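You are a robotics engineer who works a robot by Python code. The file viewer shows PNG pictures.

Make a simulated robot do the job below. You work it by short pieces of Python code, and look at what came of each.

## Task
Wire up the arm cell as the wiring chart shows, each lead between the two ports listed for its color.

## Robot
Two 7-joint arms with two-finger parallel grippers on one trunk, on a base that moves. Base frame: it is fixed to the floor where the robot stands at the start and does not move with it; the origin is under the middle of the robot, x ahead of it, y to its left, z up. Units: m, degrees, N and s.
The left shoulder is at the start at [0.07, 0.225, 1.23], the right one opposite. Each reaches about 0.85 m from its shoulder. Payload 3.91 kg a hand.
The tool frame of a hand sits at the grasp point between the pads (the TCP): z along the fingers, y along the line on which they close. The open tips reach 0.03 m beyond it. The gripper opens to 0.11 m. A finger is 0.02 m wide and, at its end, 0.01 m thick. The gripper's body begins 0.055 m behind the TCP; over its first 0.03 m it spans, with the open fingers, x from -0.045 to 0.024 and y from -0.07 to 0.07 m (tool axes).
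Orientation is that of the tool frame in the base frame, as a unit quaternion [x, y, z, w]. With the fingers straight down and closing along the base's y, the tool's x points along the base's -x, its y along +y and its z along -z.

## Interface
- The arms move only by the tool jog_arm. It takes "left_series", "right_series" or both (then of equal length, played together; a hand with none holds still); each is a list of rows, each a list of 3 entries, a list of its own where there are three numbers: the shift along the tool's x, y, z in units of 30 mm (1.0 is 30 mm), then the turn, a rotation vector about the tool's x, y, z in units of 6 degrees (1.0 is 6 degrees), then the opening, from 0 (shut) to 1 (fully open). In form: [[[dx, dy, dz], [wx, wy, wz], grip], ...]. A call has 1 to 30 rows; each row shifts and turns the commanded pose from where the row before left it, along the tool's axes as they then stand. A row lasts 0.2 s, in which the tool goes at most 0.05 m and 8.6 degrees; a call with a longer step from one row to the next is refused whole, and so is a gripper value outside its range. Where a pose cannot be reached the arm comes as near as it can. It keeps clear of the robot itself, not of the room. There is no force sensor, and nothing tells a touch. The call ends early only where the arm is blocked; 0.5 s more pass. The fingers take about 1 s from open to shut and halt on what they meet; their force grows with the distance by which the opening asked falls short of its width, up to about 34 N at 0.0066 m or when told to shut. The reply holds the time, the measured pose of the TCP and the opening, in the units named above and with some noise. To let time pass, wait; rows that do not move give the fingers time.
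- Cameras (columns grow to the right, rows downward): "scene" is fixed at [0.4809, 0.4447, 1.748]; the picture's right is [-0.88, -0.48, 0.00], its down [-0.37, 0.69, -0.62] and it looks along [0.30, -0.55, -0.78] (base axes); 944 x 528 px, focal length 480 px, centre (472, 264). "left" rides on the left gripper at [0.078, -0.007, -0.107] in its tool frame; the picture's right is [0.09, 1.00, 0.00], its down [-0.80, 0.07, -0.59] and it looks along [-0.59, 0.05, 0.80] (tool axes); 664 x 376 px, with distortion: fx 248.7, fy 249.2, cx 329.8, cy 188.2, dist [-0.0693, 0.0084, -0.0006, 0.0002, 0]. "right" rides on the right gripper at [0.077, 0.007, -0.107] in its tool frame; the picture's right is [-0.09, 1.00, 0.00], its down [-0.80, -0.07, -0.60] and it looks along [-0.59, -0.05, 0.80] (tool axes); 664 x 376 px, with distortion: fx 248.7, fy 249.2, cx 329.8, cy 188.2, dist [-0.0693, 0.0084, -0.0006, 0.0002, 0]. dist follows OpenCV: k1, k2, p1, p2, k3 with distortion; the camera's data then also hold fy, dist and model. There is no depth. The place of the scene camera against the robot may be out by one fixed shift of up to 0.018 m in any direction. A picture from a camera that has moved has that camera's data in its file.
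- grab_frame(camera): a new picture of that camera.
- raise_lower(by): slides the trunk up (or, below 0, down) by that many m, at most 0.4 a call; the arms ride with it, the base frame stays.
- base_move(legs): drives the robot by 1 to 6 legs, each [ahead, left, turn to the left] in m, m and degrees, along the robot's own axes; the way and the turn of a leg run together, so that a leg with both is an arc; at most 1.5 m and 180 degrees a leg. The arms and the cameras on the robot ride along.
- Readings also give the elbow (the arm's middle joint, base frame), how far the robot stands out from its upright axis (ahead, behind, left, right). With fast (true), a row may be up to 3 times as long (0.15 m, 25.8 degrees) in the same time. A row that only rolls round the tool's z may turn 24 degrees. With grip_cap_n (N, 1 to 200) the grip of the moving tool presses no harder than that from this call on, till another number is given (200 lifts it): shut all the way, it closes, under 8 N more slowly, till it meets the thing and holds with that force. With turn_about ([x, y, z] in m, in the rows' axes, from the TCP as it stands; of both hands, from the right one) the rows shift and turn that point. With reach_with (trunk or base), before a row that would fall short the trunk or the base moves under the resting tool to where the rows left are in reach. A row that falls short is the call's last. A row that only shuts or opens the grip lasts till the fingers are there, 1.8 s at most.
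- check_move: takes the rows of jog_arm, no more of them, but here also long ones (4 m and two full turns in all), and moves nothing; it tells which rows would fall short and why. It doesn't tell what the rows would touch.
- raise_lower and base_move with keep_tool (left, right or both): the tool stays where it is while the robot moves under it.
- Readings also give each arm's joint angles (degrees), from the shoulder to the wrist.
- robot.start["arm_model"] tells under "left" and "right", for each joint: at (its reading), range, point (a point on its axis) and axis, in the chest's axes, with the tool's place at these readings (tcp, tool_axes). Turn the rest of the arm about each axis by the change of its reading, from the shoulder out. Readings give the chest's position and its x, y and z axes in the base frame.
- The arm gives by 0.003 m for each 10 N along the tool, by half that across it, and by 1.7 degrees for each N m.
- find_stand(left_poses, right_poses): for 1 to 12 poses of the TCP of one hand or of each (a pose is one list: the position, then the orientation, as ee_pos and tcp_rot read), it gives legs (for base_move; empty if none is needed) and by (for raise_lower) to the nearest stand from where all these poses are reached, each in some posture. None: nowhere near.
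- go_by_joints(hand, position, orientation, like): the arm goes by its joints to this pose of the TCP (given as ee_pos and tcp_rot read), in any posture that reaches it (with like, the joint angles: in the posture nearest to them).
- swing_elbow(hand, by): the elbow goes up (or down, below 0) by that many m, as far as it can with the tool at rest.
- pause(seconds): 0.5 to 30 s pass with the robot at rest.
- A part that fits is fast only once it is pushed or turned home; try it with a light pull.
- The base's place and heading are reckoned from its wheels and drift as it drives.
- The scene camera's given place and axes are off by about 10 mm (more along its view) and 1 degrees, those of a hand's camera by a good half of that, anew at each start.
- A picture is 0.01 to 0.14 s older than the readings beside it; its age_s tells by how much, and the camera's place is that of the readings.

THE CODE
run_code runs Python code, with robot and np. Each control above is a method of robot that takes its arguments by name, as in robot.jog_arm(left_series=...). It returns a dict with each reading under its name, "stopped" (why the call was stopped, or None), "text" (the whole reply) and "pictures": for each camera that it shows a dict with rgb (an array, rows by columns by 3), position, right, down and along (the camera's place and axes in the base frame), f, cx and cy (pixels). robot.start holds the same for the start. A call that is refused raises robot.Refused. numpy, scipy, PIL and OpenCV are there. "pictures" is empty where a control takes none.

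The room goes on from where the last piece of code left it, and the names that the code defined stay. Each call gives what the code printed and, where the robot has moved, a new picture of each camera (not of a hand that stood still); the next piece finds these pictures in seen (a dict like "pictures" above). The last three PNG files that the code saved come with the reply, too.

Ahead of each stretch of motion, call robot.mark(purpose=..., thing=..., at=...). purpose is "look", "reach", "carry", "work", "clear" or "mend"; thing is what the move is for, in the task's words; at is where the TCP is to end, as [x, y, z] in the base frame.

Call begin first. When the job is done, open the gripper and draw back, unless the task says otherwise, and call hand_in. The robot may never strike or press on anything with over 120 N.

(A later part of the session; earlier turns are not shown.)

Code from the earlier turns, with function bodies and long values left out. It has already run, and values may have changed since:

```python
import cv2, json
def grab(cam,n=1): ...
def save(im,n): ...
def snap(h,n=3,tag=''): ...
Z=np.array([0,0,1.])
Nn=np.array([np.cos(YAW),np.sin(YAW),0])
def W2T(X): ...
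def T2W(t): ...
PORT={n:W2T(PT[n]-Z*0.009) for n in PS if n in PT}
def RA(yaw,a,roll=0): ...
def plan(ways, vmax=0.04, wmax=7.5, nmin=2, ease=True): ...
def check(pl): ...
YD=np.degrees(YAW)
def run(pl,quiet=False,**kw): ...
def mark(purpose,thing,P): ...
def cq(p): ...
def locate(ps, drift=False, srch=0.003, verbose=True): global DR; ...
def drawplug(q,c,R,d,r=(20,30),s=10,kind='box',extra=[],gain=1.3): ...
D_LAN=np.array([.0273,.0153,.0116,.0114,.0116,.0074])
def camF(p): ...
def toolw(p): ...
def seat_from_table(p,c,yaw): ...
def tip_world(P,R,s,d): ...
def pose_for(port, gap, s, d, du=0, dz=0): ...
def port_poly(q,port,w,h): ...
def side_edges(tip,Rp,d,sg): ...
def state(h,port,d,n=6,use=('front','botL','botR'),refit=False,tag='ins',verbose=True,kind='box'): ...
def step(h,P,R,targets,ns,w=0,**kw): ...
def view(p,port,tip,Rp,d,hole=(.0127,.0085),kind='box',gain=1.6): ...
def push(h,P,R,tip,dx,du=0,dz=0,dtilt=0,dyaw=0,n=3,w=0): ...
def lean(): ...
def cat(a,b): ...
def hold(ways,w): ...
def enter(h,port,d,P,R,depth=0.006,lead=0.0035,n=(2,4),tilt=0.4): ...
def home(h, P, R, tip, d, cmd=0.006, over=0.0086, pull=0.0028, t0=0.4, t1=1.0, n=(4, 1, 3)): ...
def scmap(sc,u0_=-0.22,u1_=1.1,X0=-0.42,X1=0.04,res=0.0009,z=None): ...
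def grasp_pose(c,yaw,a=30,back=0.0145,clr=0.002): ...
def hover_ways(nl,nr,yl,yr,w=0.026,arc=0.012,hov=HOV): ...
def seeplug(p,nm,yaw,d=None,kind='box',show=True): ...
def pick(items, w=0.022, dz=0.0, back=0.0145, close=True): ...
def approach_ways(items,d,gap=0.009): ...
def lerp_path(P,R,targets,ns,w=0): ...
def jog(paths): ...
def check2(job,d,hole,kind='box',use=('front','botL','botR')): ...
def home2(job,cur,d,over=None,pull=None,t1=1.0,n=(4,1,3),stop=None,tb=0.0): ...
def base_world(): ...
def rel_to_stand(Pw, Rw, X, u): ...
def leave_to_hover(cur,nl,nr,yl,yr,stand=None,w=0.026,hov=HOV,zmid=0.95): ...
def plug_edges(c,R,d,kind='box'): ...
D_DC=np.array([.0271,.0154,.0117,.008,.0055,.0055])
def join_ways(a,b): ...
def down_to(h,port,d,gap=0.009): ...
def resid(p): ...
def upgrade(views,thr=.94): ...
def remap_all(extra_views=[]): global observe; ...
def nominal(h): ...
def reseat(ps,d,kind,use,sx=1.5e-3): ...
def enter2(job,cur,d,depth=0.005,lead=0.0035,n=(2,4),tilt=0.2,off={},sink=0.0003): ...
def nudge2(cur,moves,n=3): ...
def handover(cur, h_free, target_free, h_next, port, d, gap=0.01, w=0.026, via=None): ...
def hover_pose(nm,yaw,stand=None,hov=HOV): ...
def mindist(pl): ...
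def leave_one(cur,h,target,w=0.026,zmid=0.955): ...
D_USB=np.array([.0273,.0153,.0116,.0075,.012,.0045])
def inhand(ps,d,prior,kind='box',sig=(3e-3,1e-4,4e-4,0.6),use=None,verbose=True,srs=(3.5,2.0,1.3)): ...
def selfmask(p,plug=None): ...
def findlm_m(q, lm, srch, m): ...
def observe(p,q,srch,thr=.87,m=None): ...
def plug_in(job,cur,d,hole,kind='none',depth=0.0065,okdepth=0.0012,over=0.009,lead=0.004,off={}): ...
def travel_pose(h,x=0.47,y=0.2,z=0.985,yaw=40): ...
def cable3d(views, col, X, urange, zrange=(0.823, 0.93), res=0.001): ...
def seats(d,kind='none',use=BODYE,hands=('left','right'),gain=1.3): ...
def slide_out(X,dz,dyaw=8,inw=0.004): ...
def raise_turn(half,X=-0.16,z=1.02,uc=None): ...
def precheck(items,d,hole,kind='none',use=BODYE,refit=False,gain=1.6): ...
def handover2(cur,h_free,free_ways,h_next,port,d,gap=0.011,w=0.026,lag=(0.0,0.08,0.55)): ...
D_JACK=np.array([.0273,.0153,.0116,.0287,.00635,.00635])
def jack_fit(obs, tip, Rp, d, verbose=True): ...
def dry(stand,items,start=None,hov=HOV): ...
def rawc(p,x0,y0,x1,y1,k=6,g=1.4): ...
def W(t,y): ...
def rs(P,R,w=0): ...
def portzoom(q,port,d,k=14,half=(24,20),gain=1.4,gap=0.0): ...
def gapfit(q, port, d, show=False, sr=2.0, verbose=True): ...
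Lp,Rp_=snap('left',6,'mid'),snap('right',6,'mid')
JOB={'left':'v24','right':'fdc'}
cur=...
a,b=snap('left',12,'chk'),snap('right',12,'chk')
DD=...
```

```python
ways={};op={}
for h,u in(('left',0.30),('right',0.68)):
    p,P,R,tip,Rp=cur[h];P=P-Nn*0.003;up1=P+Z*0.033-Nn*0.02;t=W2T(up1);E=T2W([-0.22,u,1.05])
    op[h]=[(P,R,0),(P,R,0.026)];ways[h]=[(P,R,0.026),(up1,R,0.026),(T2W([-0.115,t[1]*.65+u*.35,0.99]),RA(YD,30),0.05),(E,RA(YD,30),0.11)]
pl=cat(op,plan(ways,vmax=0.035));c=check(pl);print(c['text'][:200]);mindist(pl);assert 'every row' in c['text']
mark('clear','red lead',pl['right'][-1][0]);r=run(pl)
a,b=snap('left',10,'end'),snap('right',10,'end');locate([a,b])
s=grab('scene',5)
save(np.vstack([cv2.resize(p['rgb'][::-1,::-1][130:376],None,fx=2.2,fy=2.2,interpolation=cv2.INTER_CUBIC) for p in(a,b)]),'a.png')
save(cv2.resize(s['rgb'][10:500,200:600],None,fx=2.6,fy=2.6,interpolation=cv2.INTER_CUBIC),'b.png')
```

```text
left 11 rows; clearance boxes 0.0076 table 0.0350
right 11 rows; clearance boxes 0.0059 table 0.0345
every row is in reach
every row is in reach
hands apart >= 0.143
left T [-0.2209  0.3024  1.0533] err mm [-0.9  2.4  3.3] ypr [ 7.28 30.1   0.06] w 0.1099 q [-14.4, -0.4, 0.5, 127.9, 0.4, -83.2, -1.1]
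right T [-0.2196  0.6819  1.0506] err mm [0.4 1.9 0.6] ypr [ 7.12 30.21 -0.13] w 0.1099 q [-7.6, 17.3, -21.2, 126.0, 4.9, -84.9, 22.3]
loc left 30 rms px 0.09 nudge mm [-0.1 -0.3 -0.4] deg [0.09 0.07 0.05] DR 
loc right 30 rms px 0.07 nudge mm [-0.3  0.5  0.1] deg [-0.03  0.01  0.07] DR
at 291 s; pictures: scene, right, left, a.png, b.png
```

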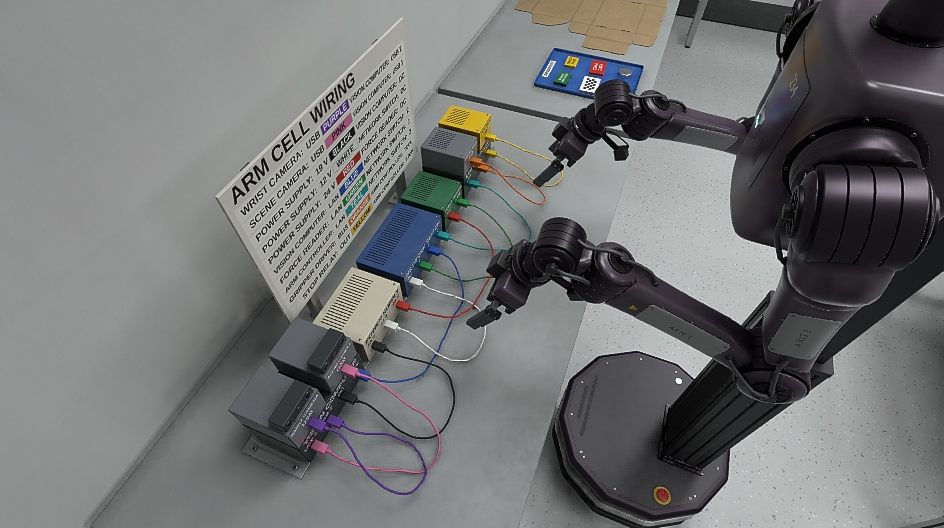

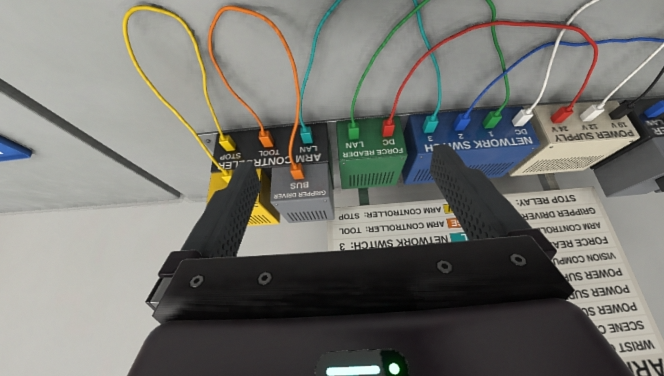

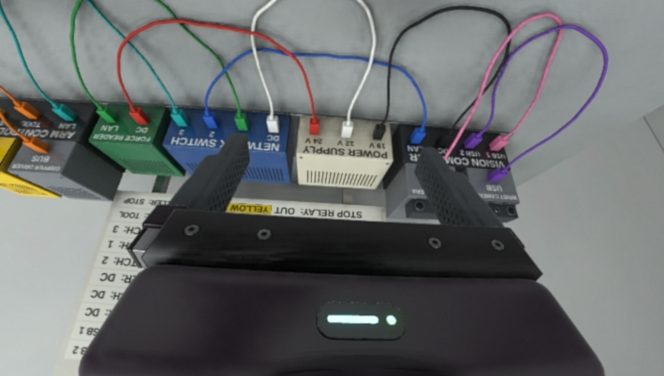

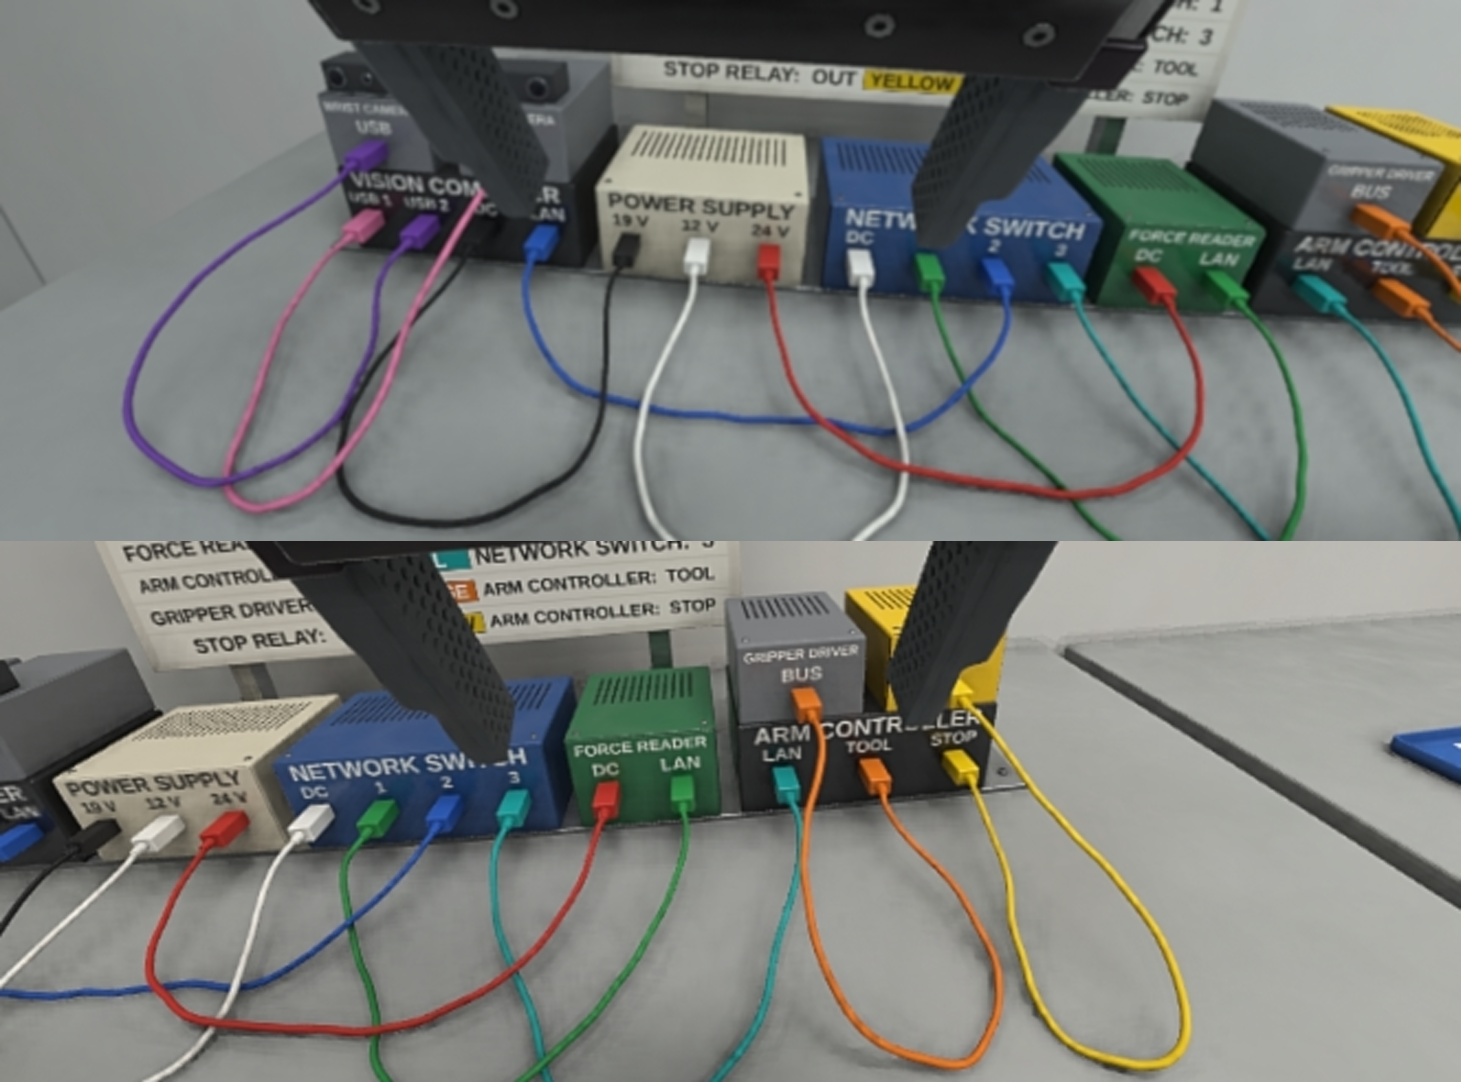

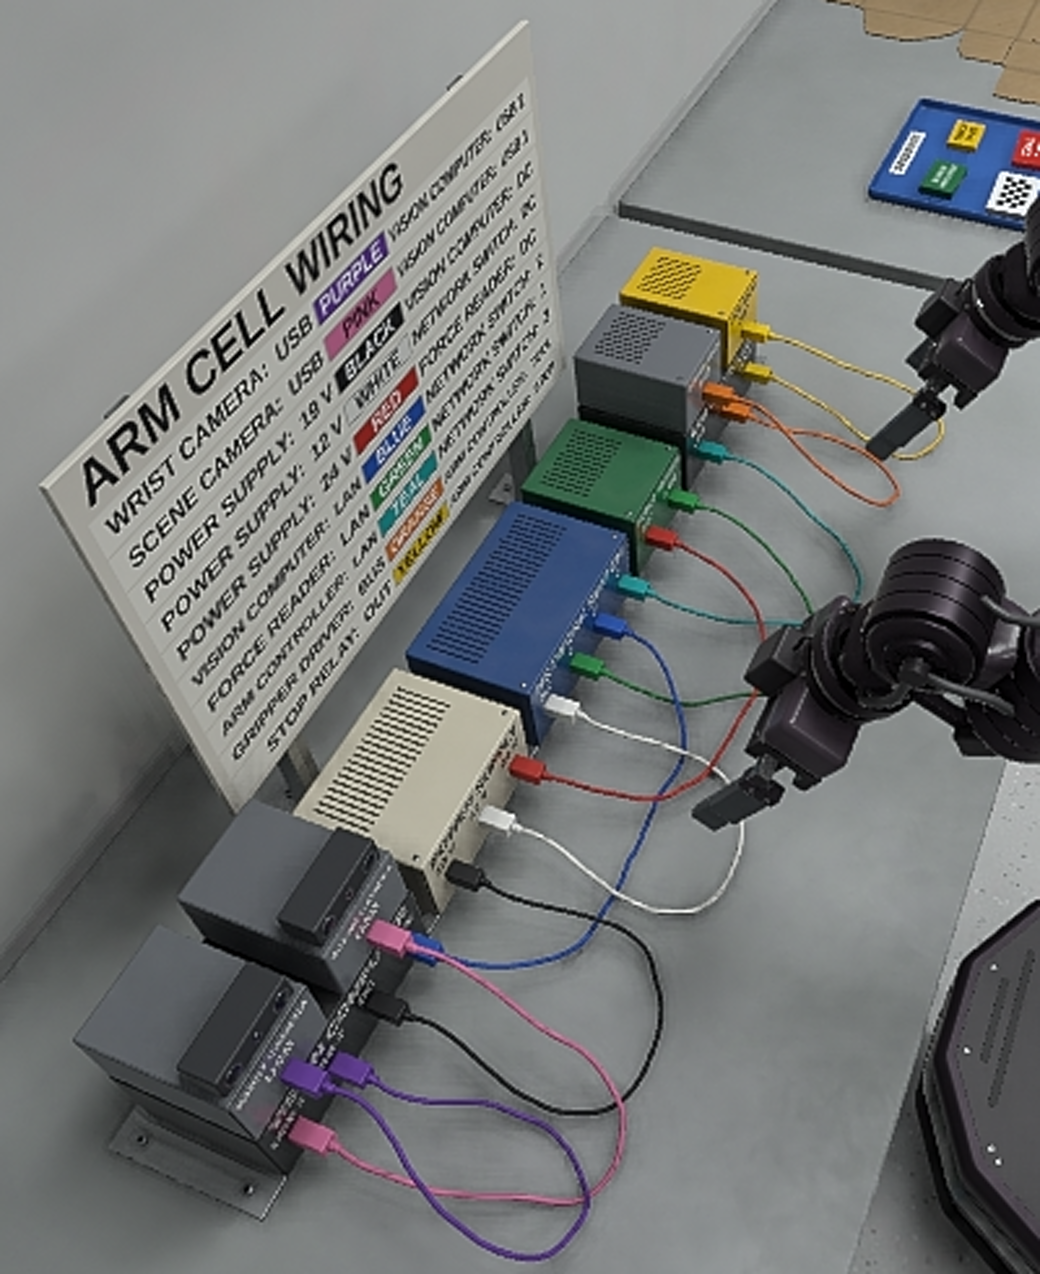

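```python
for p,ports in((a,['usb1','usb2','wrist','vlan','v19','v12','v24','ndc','n3','fdc','flan']),(b,['v12','v24','ndc','n1','n2','n3','fdc','flan','alan','tool','stop','bus'])):
    print(p['hand'])
    for k in ports:gapfit(cq(p),k,DD[k],sr=1.5)
print('earlier view of the vision computer')
for k in('usb1','usb2','wrist','scene','vdc','vlan'):gapfit(cq(Lp),k,DD[k],sr=1.5)
save(cv2.resize(a['rgb'][180:376,40:200][::-1,::-1],None,fx=5,fy=5,interpolation=cv2.INTER_CUBIC),'a.png')
save(np.vstack([np.hstack([portzoom(cq(Lp),k,DD[k],k=10,half=(22,17),gain=g) for k,g in row]) for row in((('usb1',1.5),('usb2',1.8),('vdc',3)),(('wrist',1.5),('scene',1.3),('vlan',1.6)))]),'b.png')
```

```text
left
usb1 gap -0.49 mm pitch 0.1 bias 0.14 yaw 0.6 du 0.01 dz -0.02 45 rms 0.19
usb2 gap -0.13 mm pitch -0.1 bias 0.19 yaw -0.1 du -0.03 dz 0.03 43 rms 0.15
wrist gap 0.11 mm pitch 0.4 bias 0.13 yaw 0.2 du 0.01 dz -0.01 46 rms 0.31
vlan gap -0.09 mm pitch 0.0 bias 0.19 yaw 0.1 du -0.06 dz 0.03 42 rms 0.18
v19 gap 0.05 mm pitch 0.1 bias -0.23 yaw -0.2 du -0.02 dz 0.01 39 rms 0.19
v12 gap -0.14 mm pitch 0.1 bias -0.07 yaw 0.0 du -0.01 dz 0.00 39 rms 0.18
v24 gap 0.96 mm pitch -0.0 bias 0.01 yaw -0.3 du -0.02 dz -0.00 39 rms 0.11
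ndc gap 0.06 mm pitch -0.1 bias 0.03 yaw 0.8 du 0.23 dz 0.03 34 rms 0.24
n3 gap 1.41 mm pitch -0.1 bias 0.25 yaw 0.0 du 0.01 dz 0.01 43 rms 0.16
fdc gap 0.54 mm pitch -0.3 bias 0.15 yaw 0.6 du 0.10 dz 0.17 51 rms 0.23
flan gap 0.09 mm pitch -0.1 bias 0.07 yaw 0.1 du 0.00 dz 0.00 42 rms 0.17
right
v12 gap 0.96 mm pitch 0.2 bias -0.01 yaw 0.3 du 0.00 dz -0.01 57 rms 0.12
v24 gap 0.72 mm pitch -0.0 bias -0.06 yaw 0.0 du -0.01 dz 0.01 55 rms 0.12
ndc gap 0.32 mm pitch -0.1 bias 0.07 yaw -0.0 du -0.02 dz 0.02 53 rms 0.09
n1 gap 0.43 mm pitch 0.6 bias 0.02 yaw 0.9 du 0.03 dz -0.03 51 rms 0.18
n2 gap 1.03 mm pitch -0.3 bias 0.02 yaw -0.1 du -0.05 dz 0.04 44 rms 0.22
n3 gap 0.54 mm pitch 0.3 bias 0.11 yaw 0.7 du 0.03 dz -0.02 41 rms 0.23
fdc gap 0.06 mm pitch 0.1 bias 0.00 yaw -0.1 du -0.09 dz 0.02 37 rms 0.30
flan gap 0.68 mm pitch 0.0 bias 0.18 yaw -0.1 du -0.04 dz 0.00 40 rms 0.19
alan gap 0.50 mm pitch 0.1 bias 0.03 yaw -0.2 du 0.03 dz 0.01 38 rms 0.31
tool gap 0.48 mm pitch 0.2 bias 0.09 yaw -0.2 du -0.01 dz -0.01 37 rms 0.28
stop gap 0.36 mm pitch -0.0 bias 0.15 yaw -0.0 du 0.01 dz 0.01 43 rms 0.20
bus gap -1.08 mm pitch -0.2 bias -0.20 yaw 0.4 du 0.22 dz 0.04 31 rms 0.35
earlier view of the vision computer
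usb1 gap -0.15 mm pitch -0.1 bias 0.14 yaw 0.1 du 0.00 dz -0.01 67 rms 0.23
usb2 gap 0.17 mm pitch -0.4 bias 0.15 yaw 0.2 du -0.04 dz 0.05 62 rms 0.26
wrist gap -0.16 mm pitch 0.3 bias 0.04 yaw 0.1 du -0.03 dz 0.08 69 rms 0.29
scene gap 0.65 mm pitch 0.0 bias 0.20 yaw 0.6 du -0.07 dz 0.15 69 rms 0.23
vlan gap 0.38 mm pitch -0.4 bias 0.21 yaw 0.3 du -0.06 dz 0.05 65 rms 0.17
at 291 s; pictures: a.png, b.png
```

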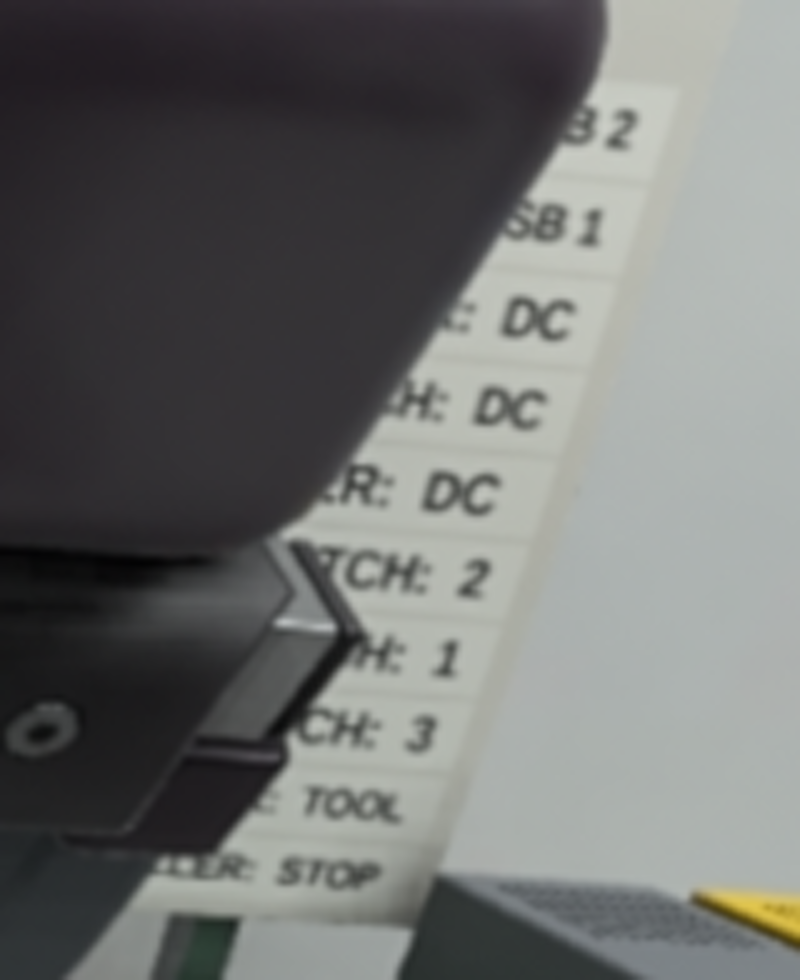

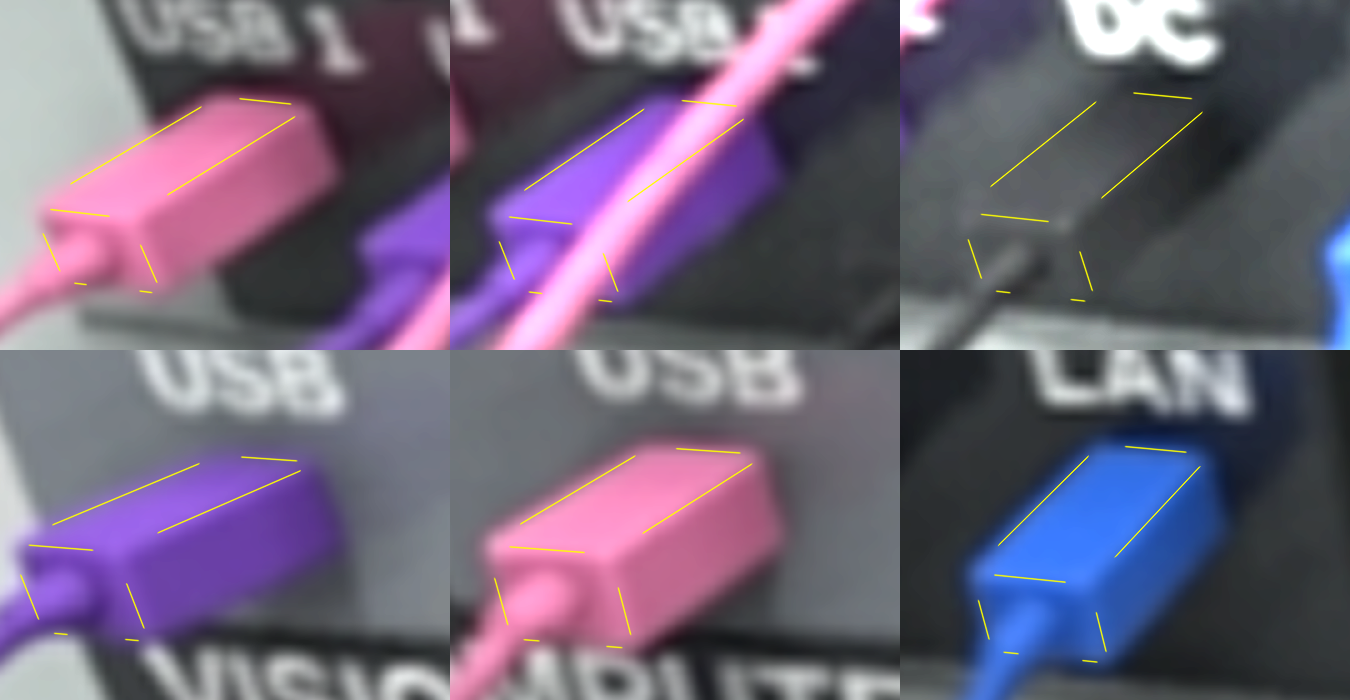

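Request:
hand_in()

```text
Handed in.
```

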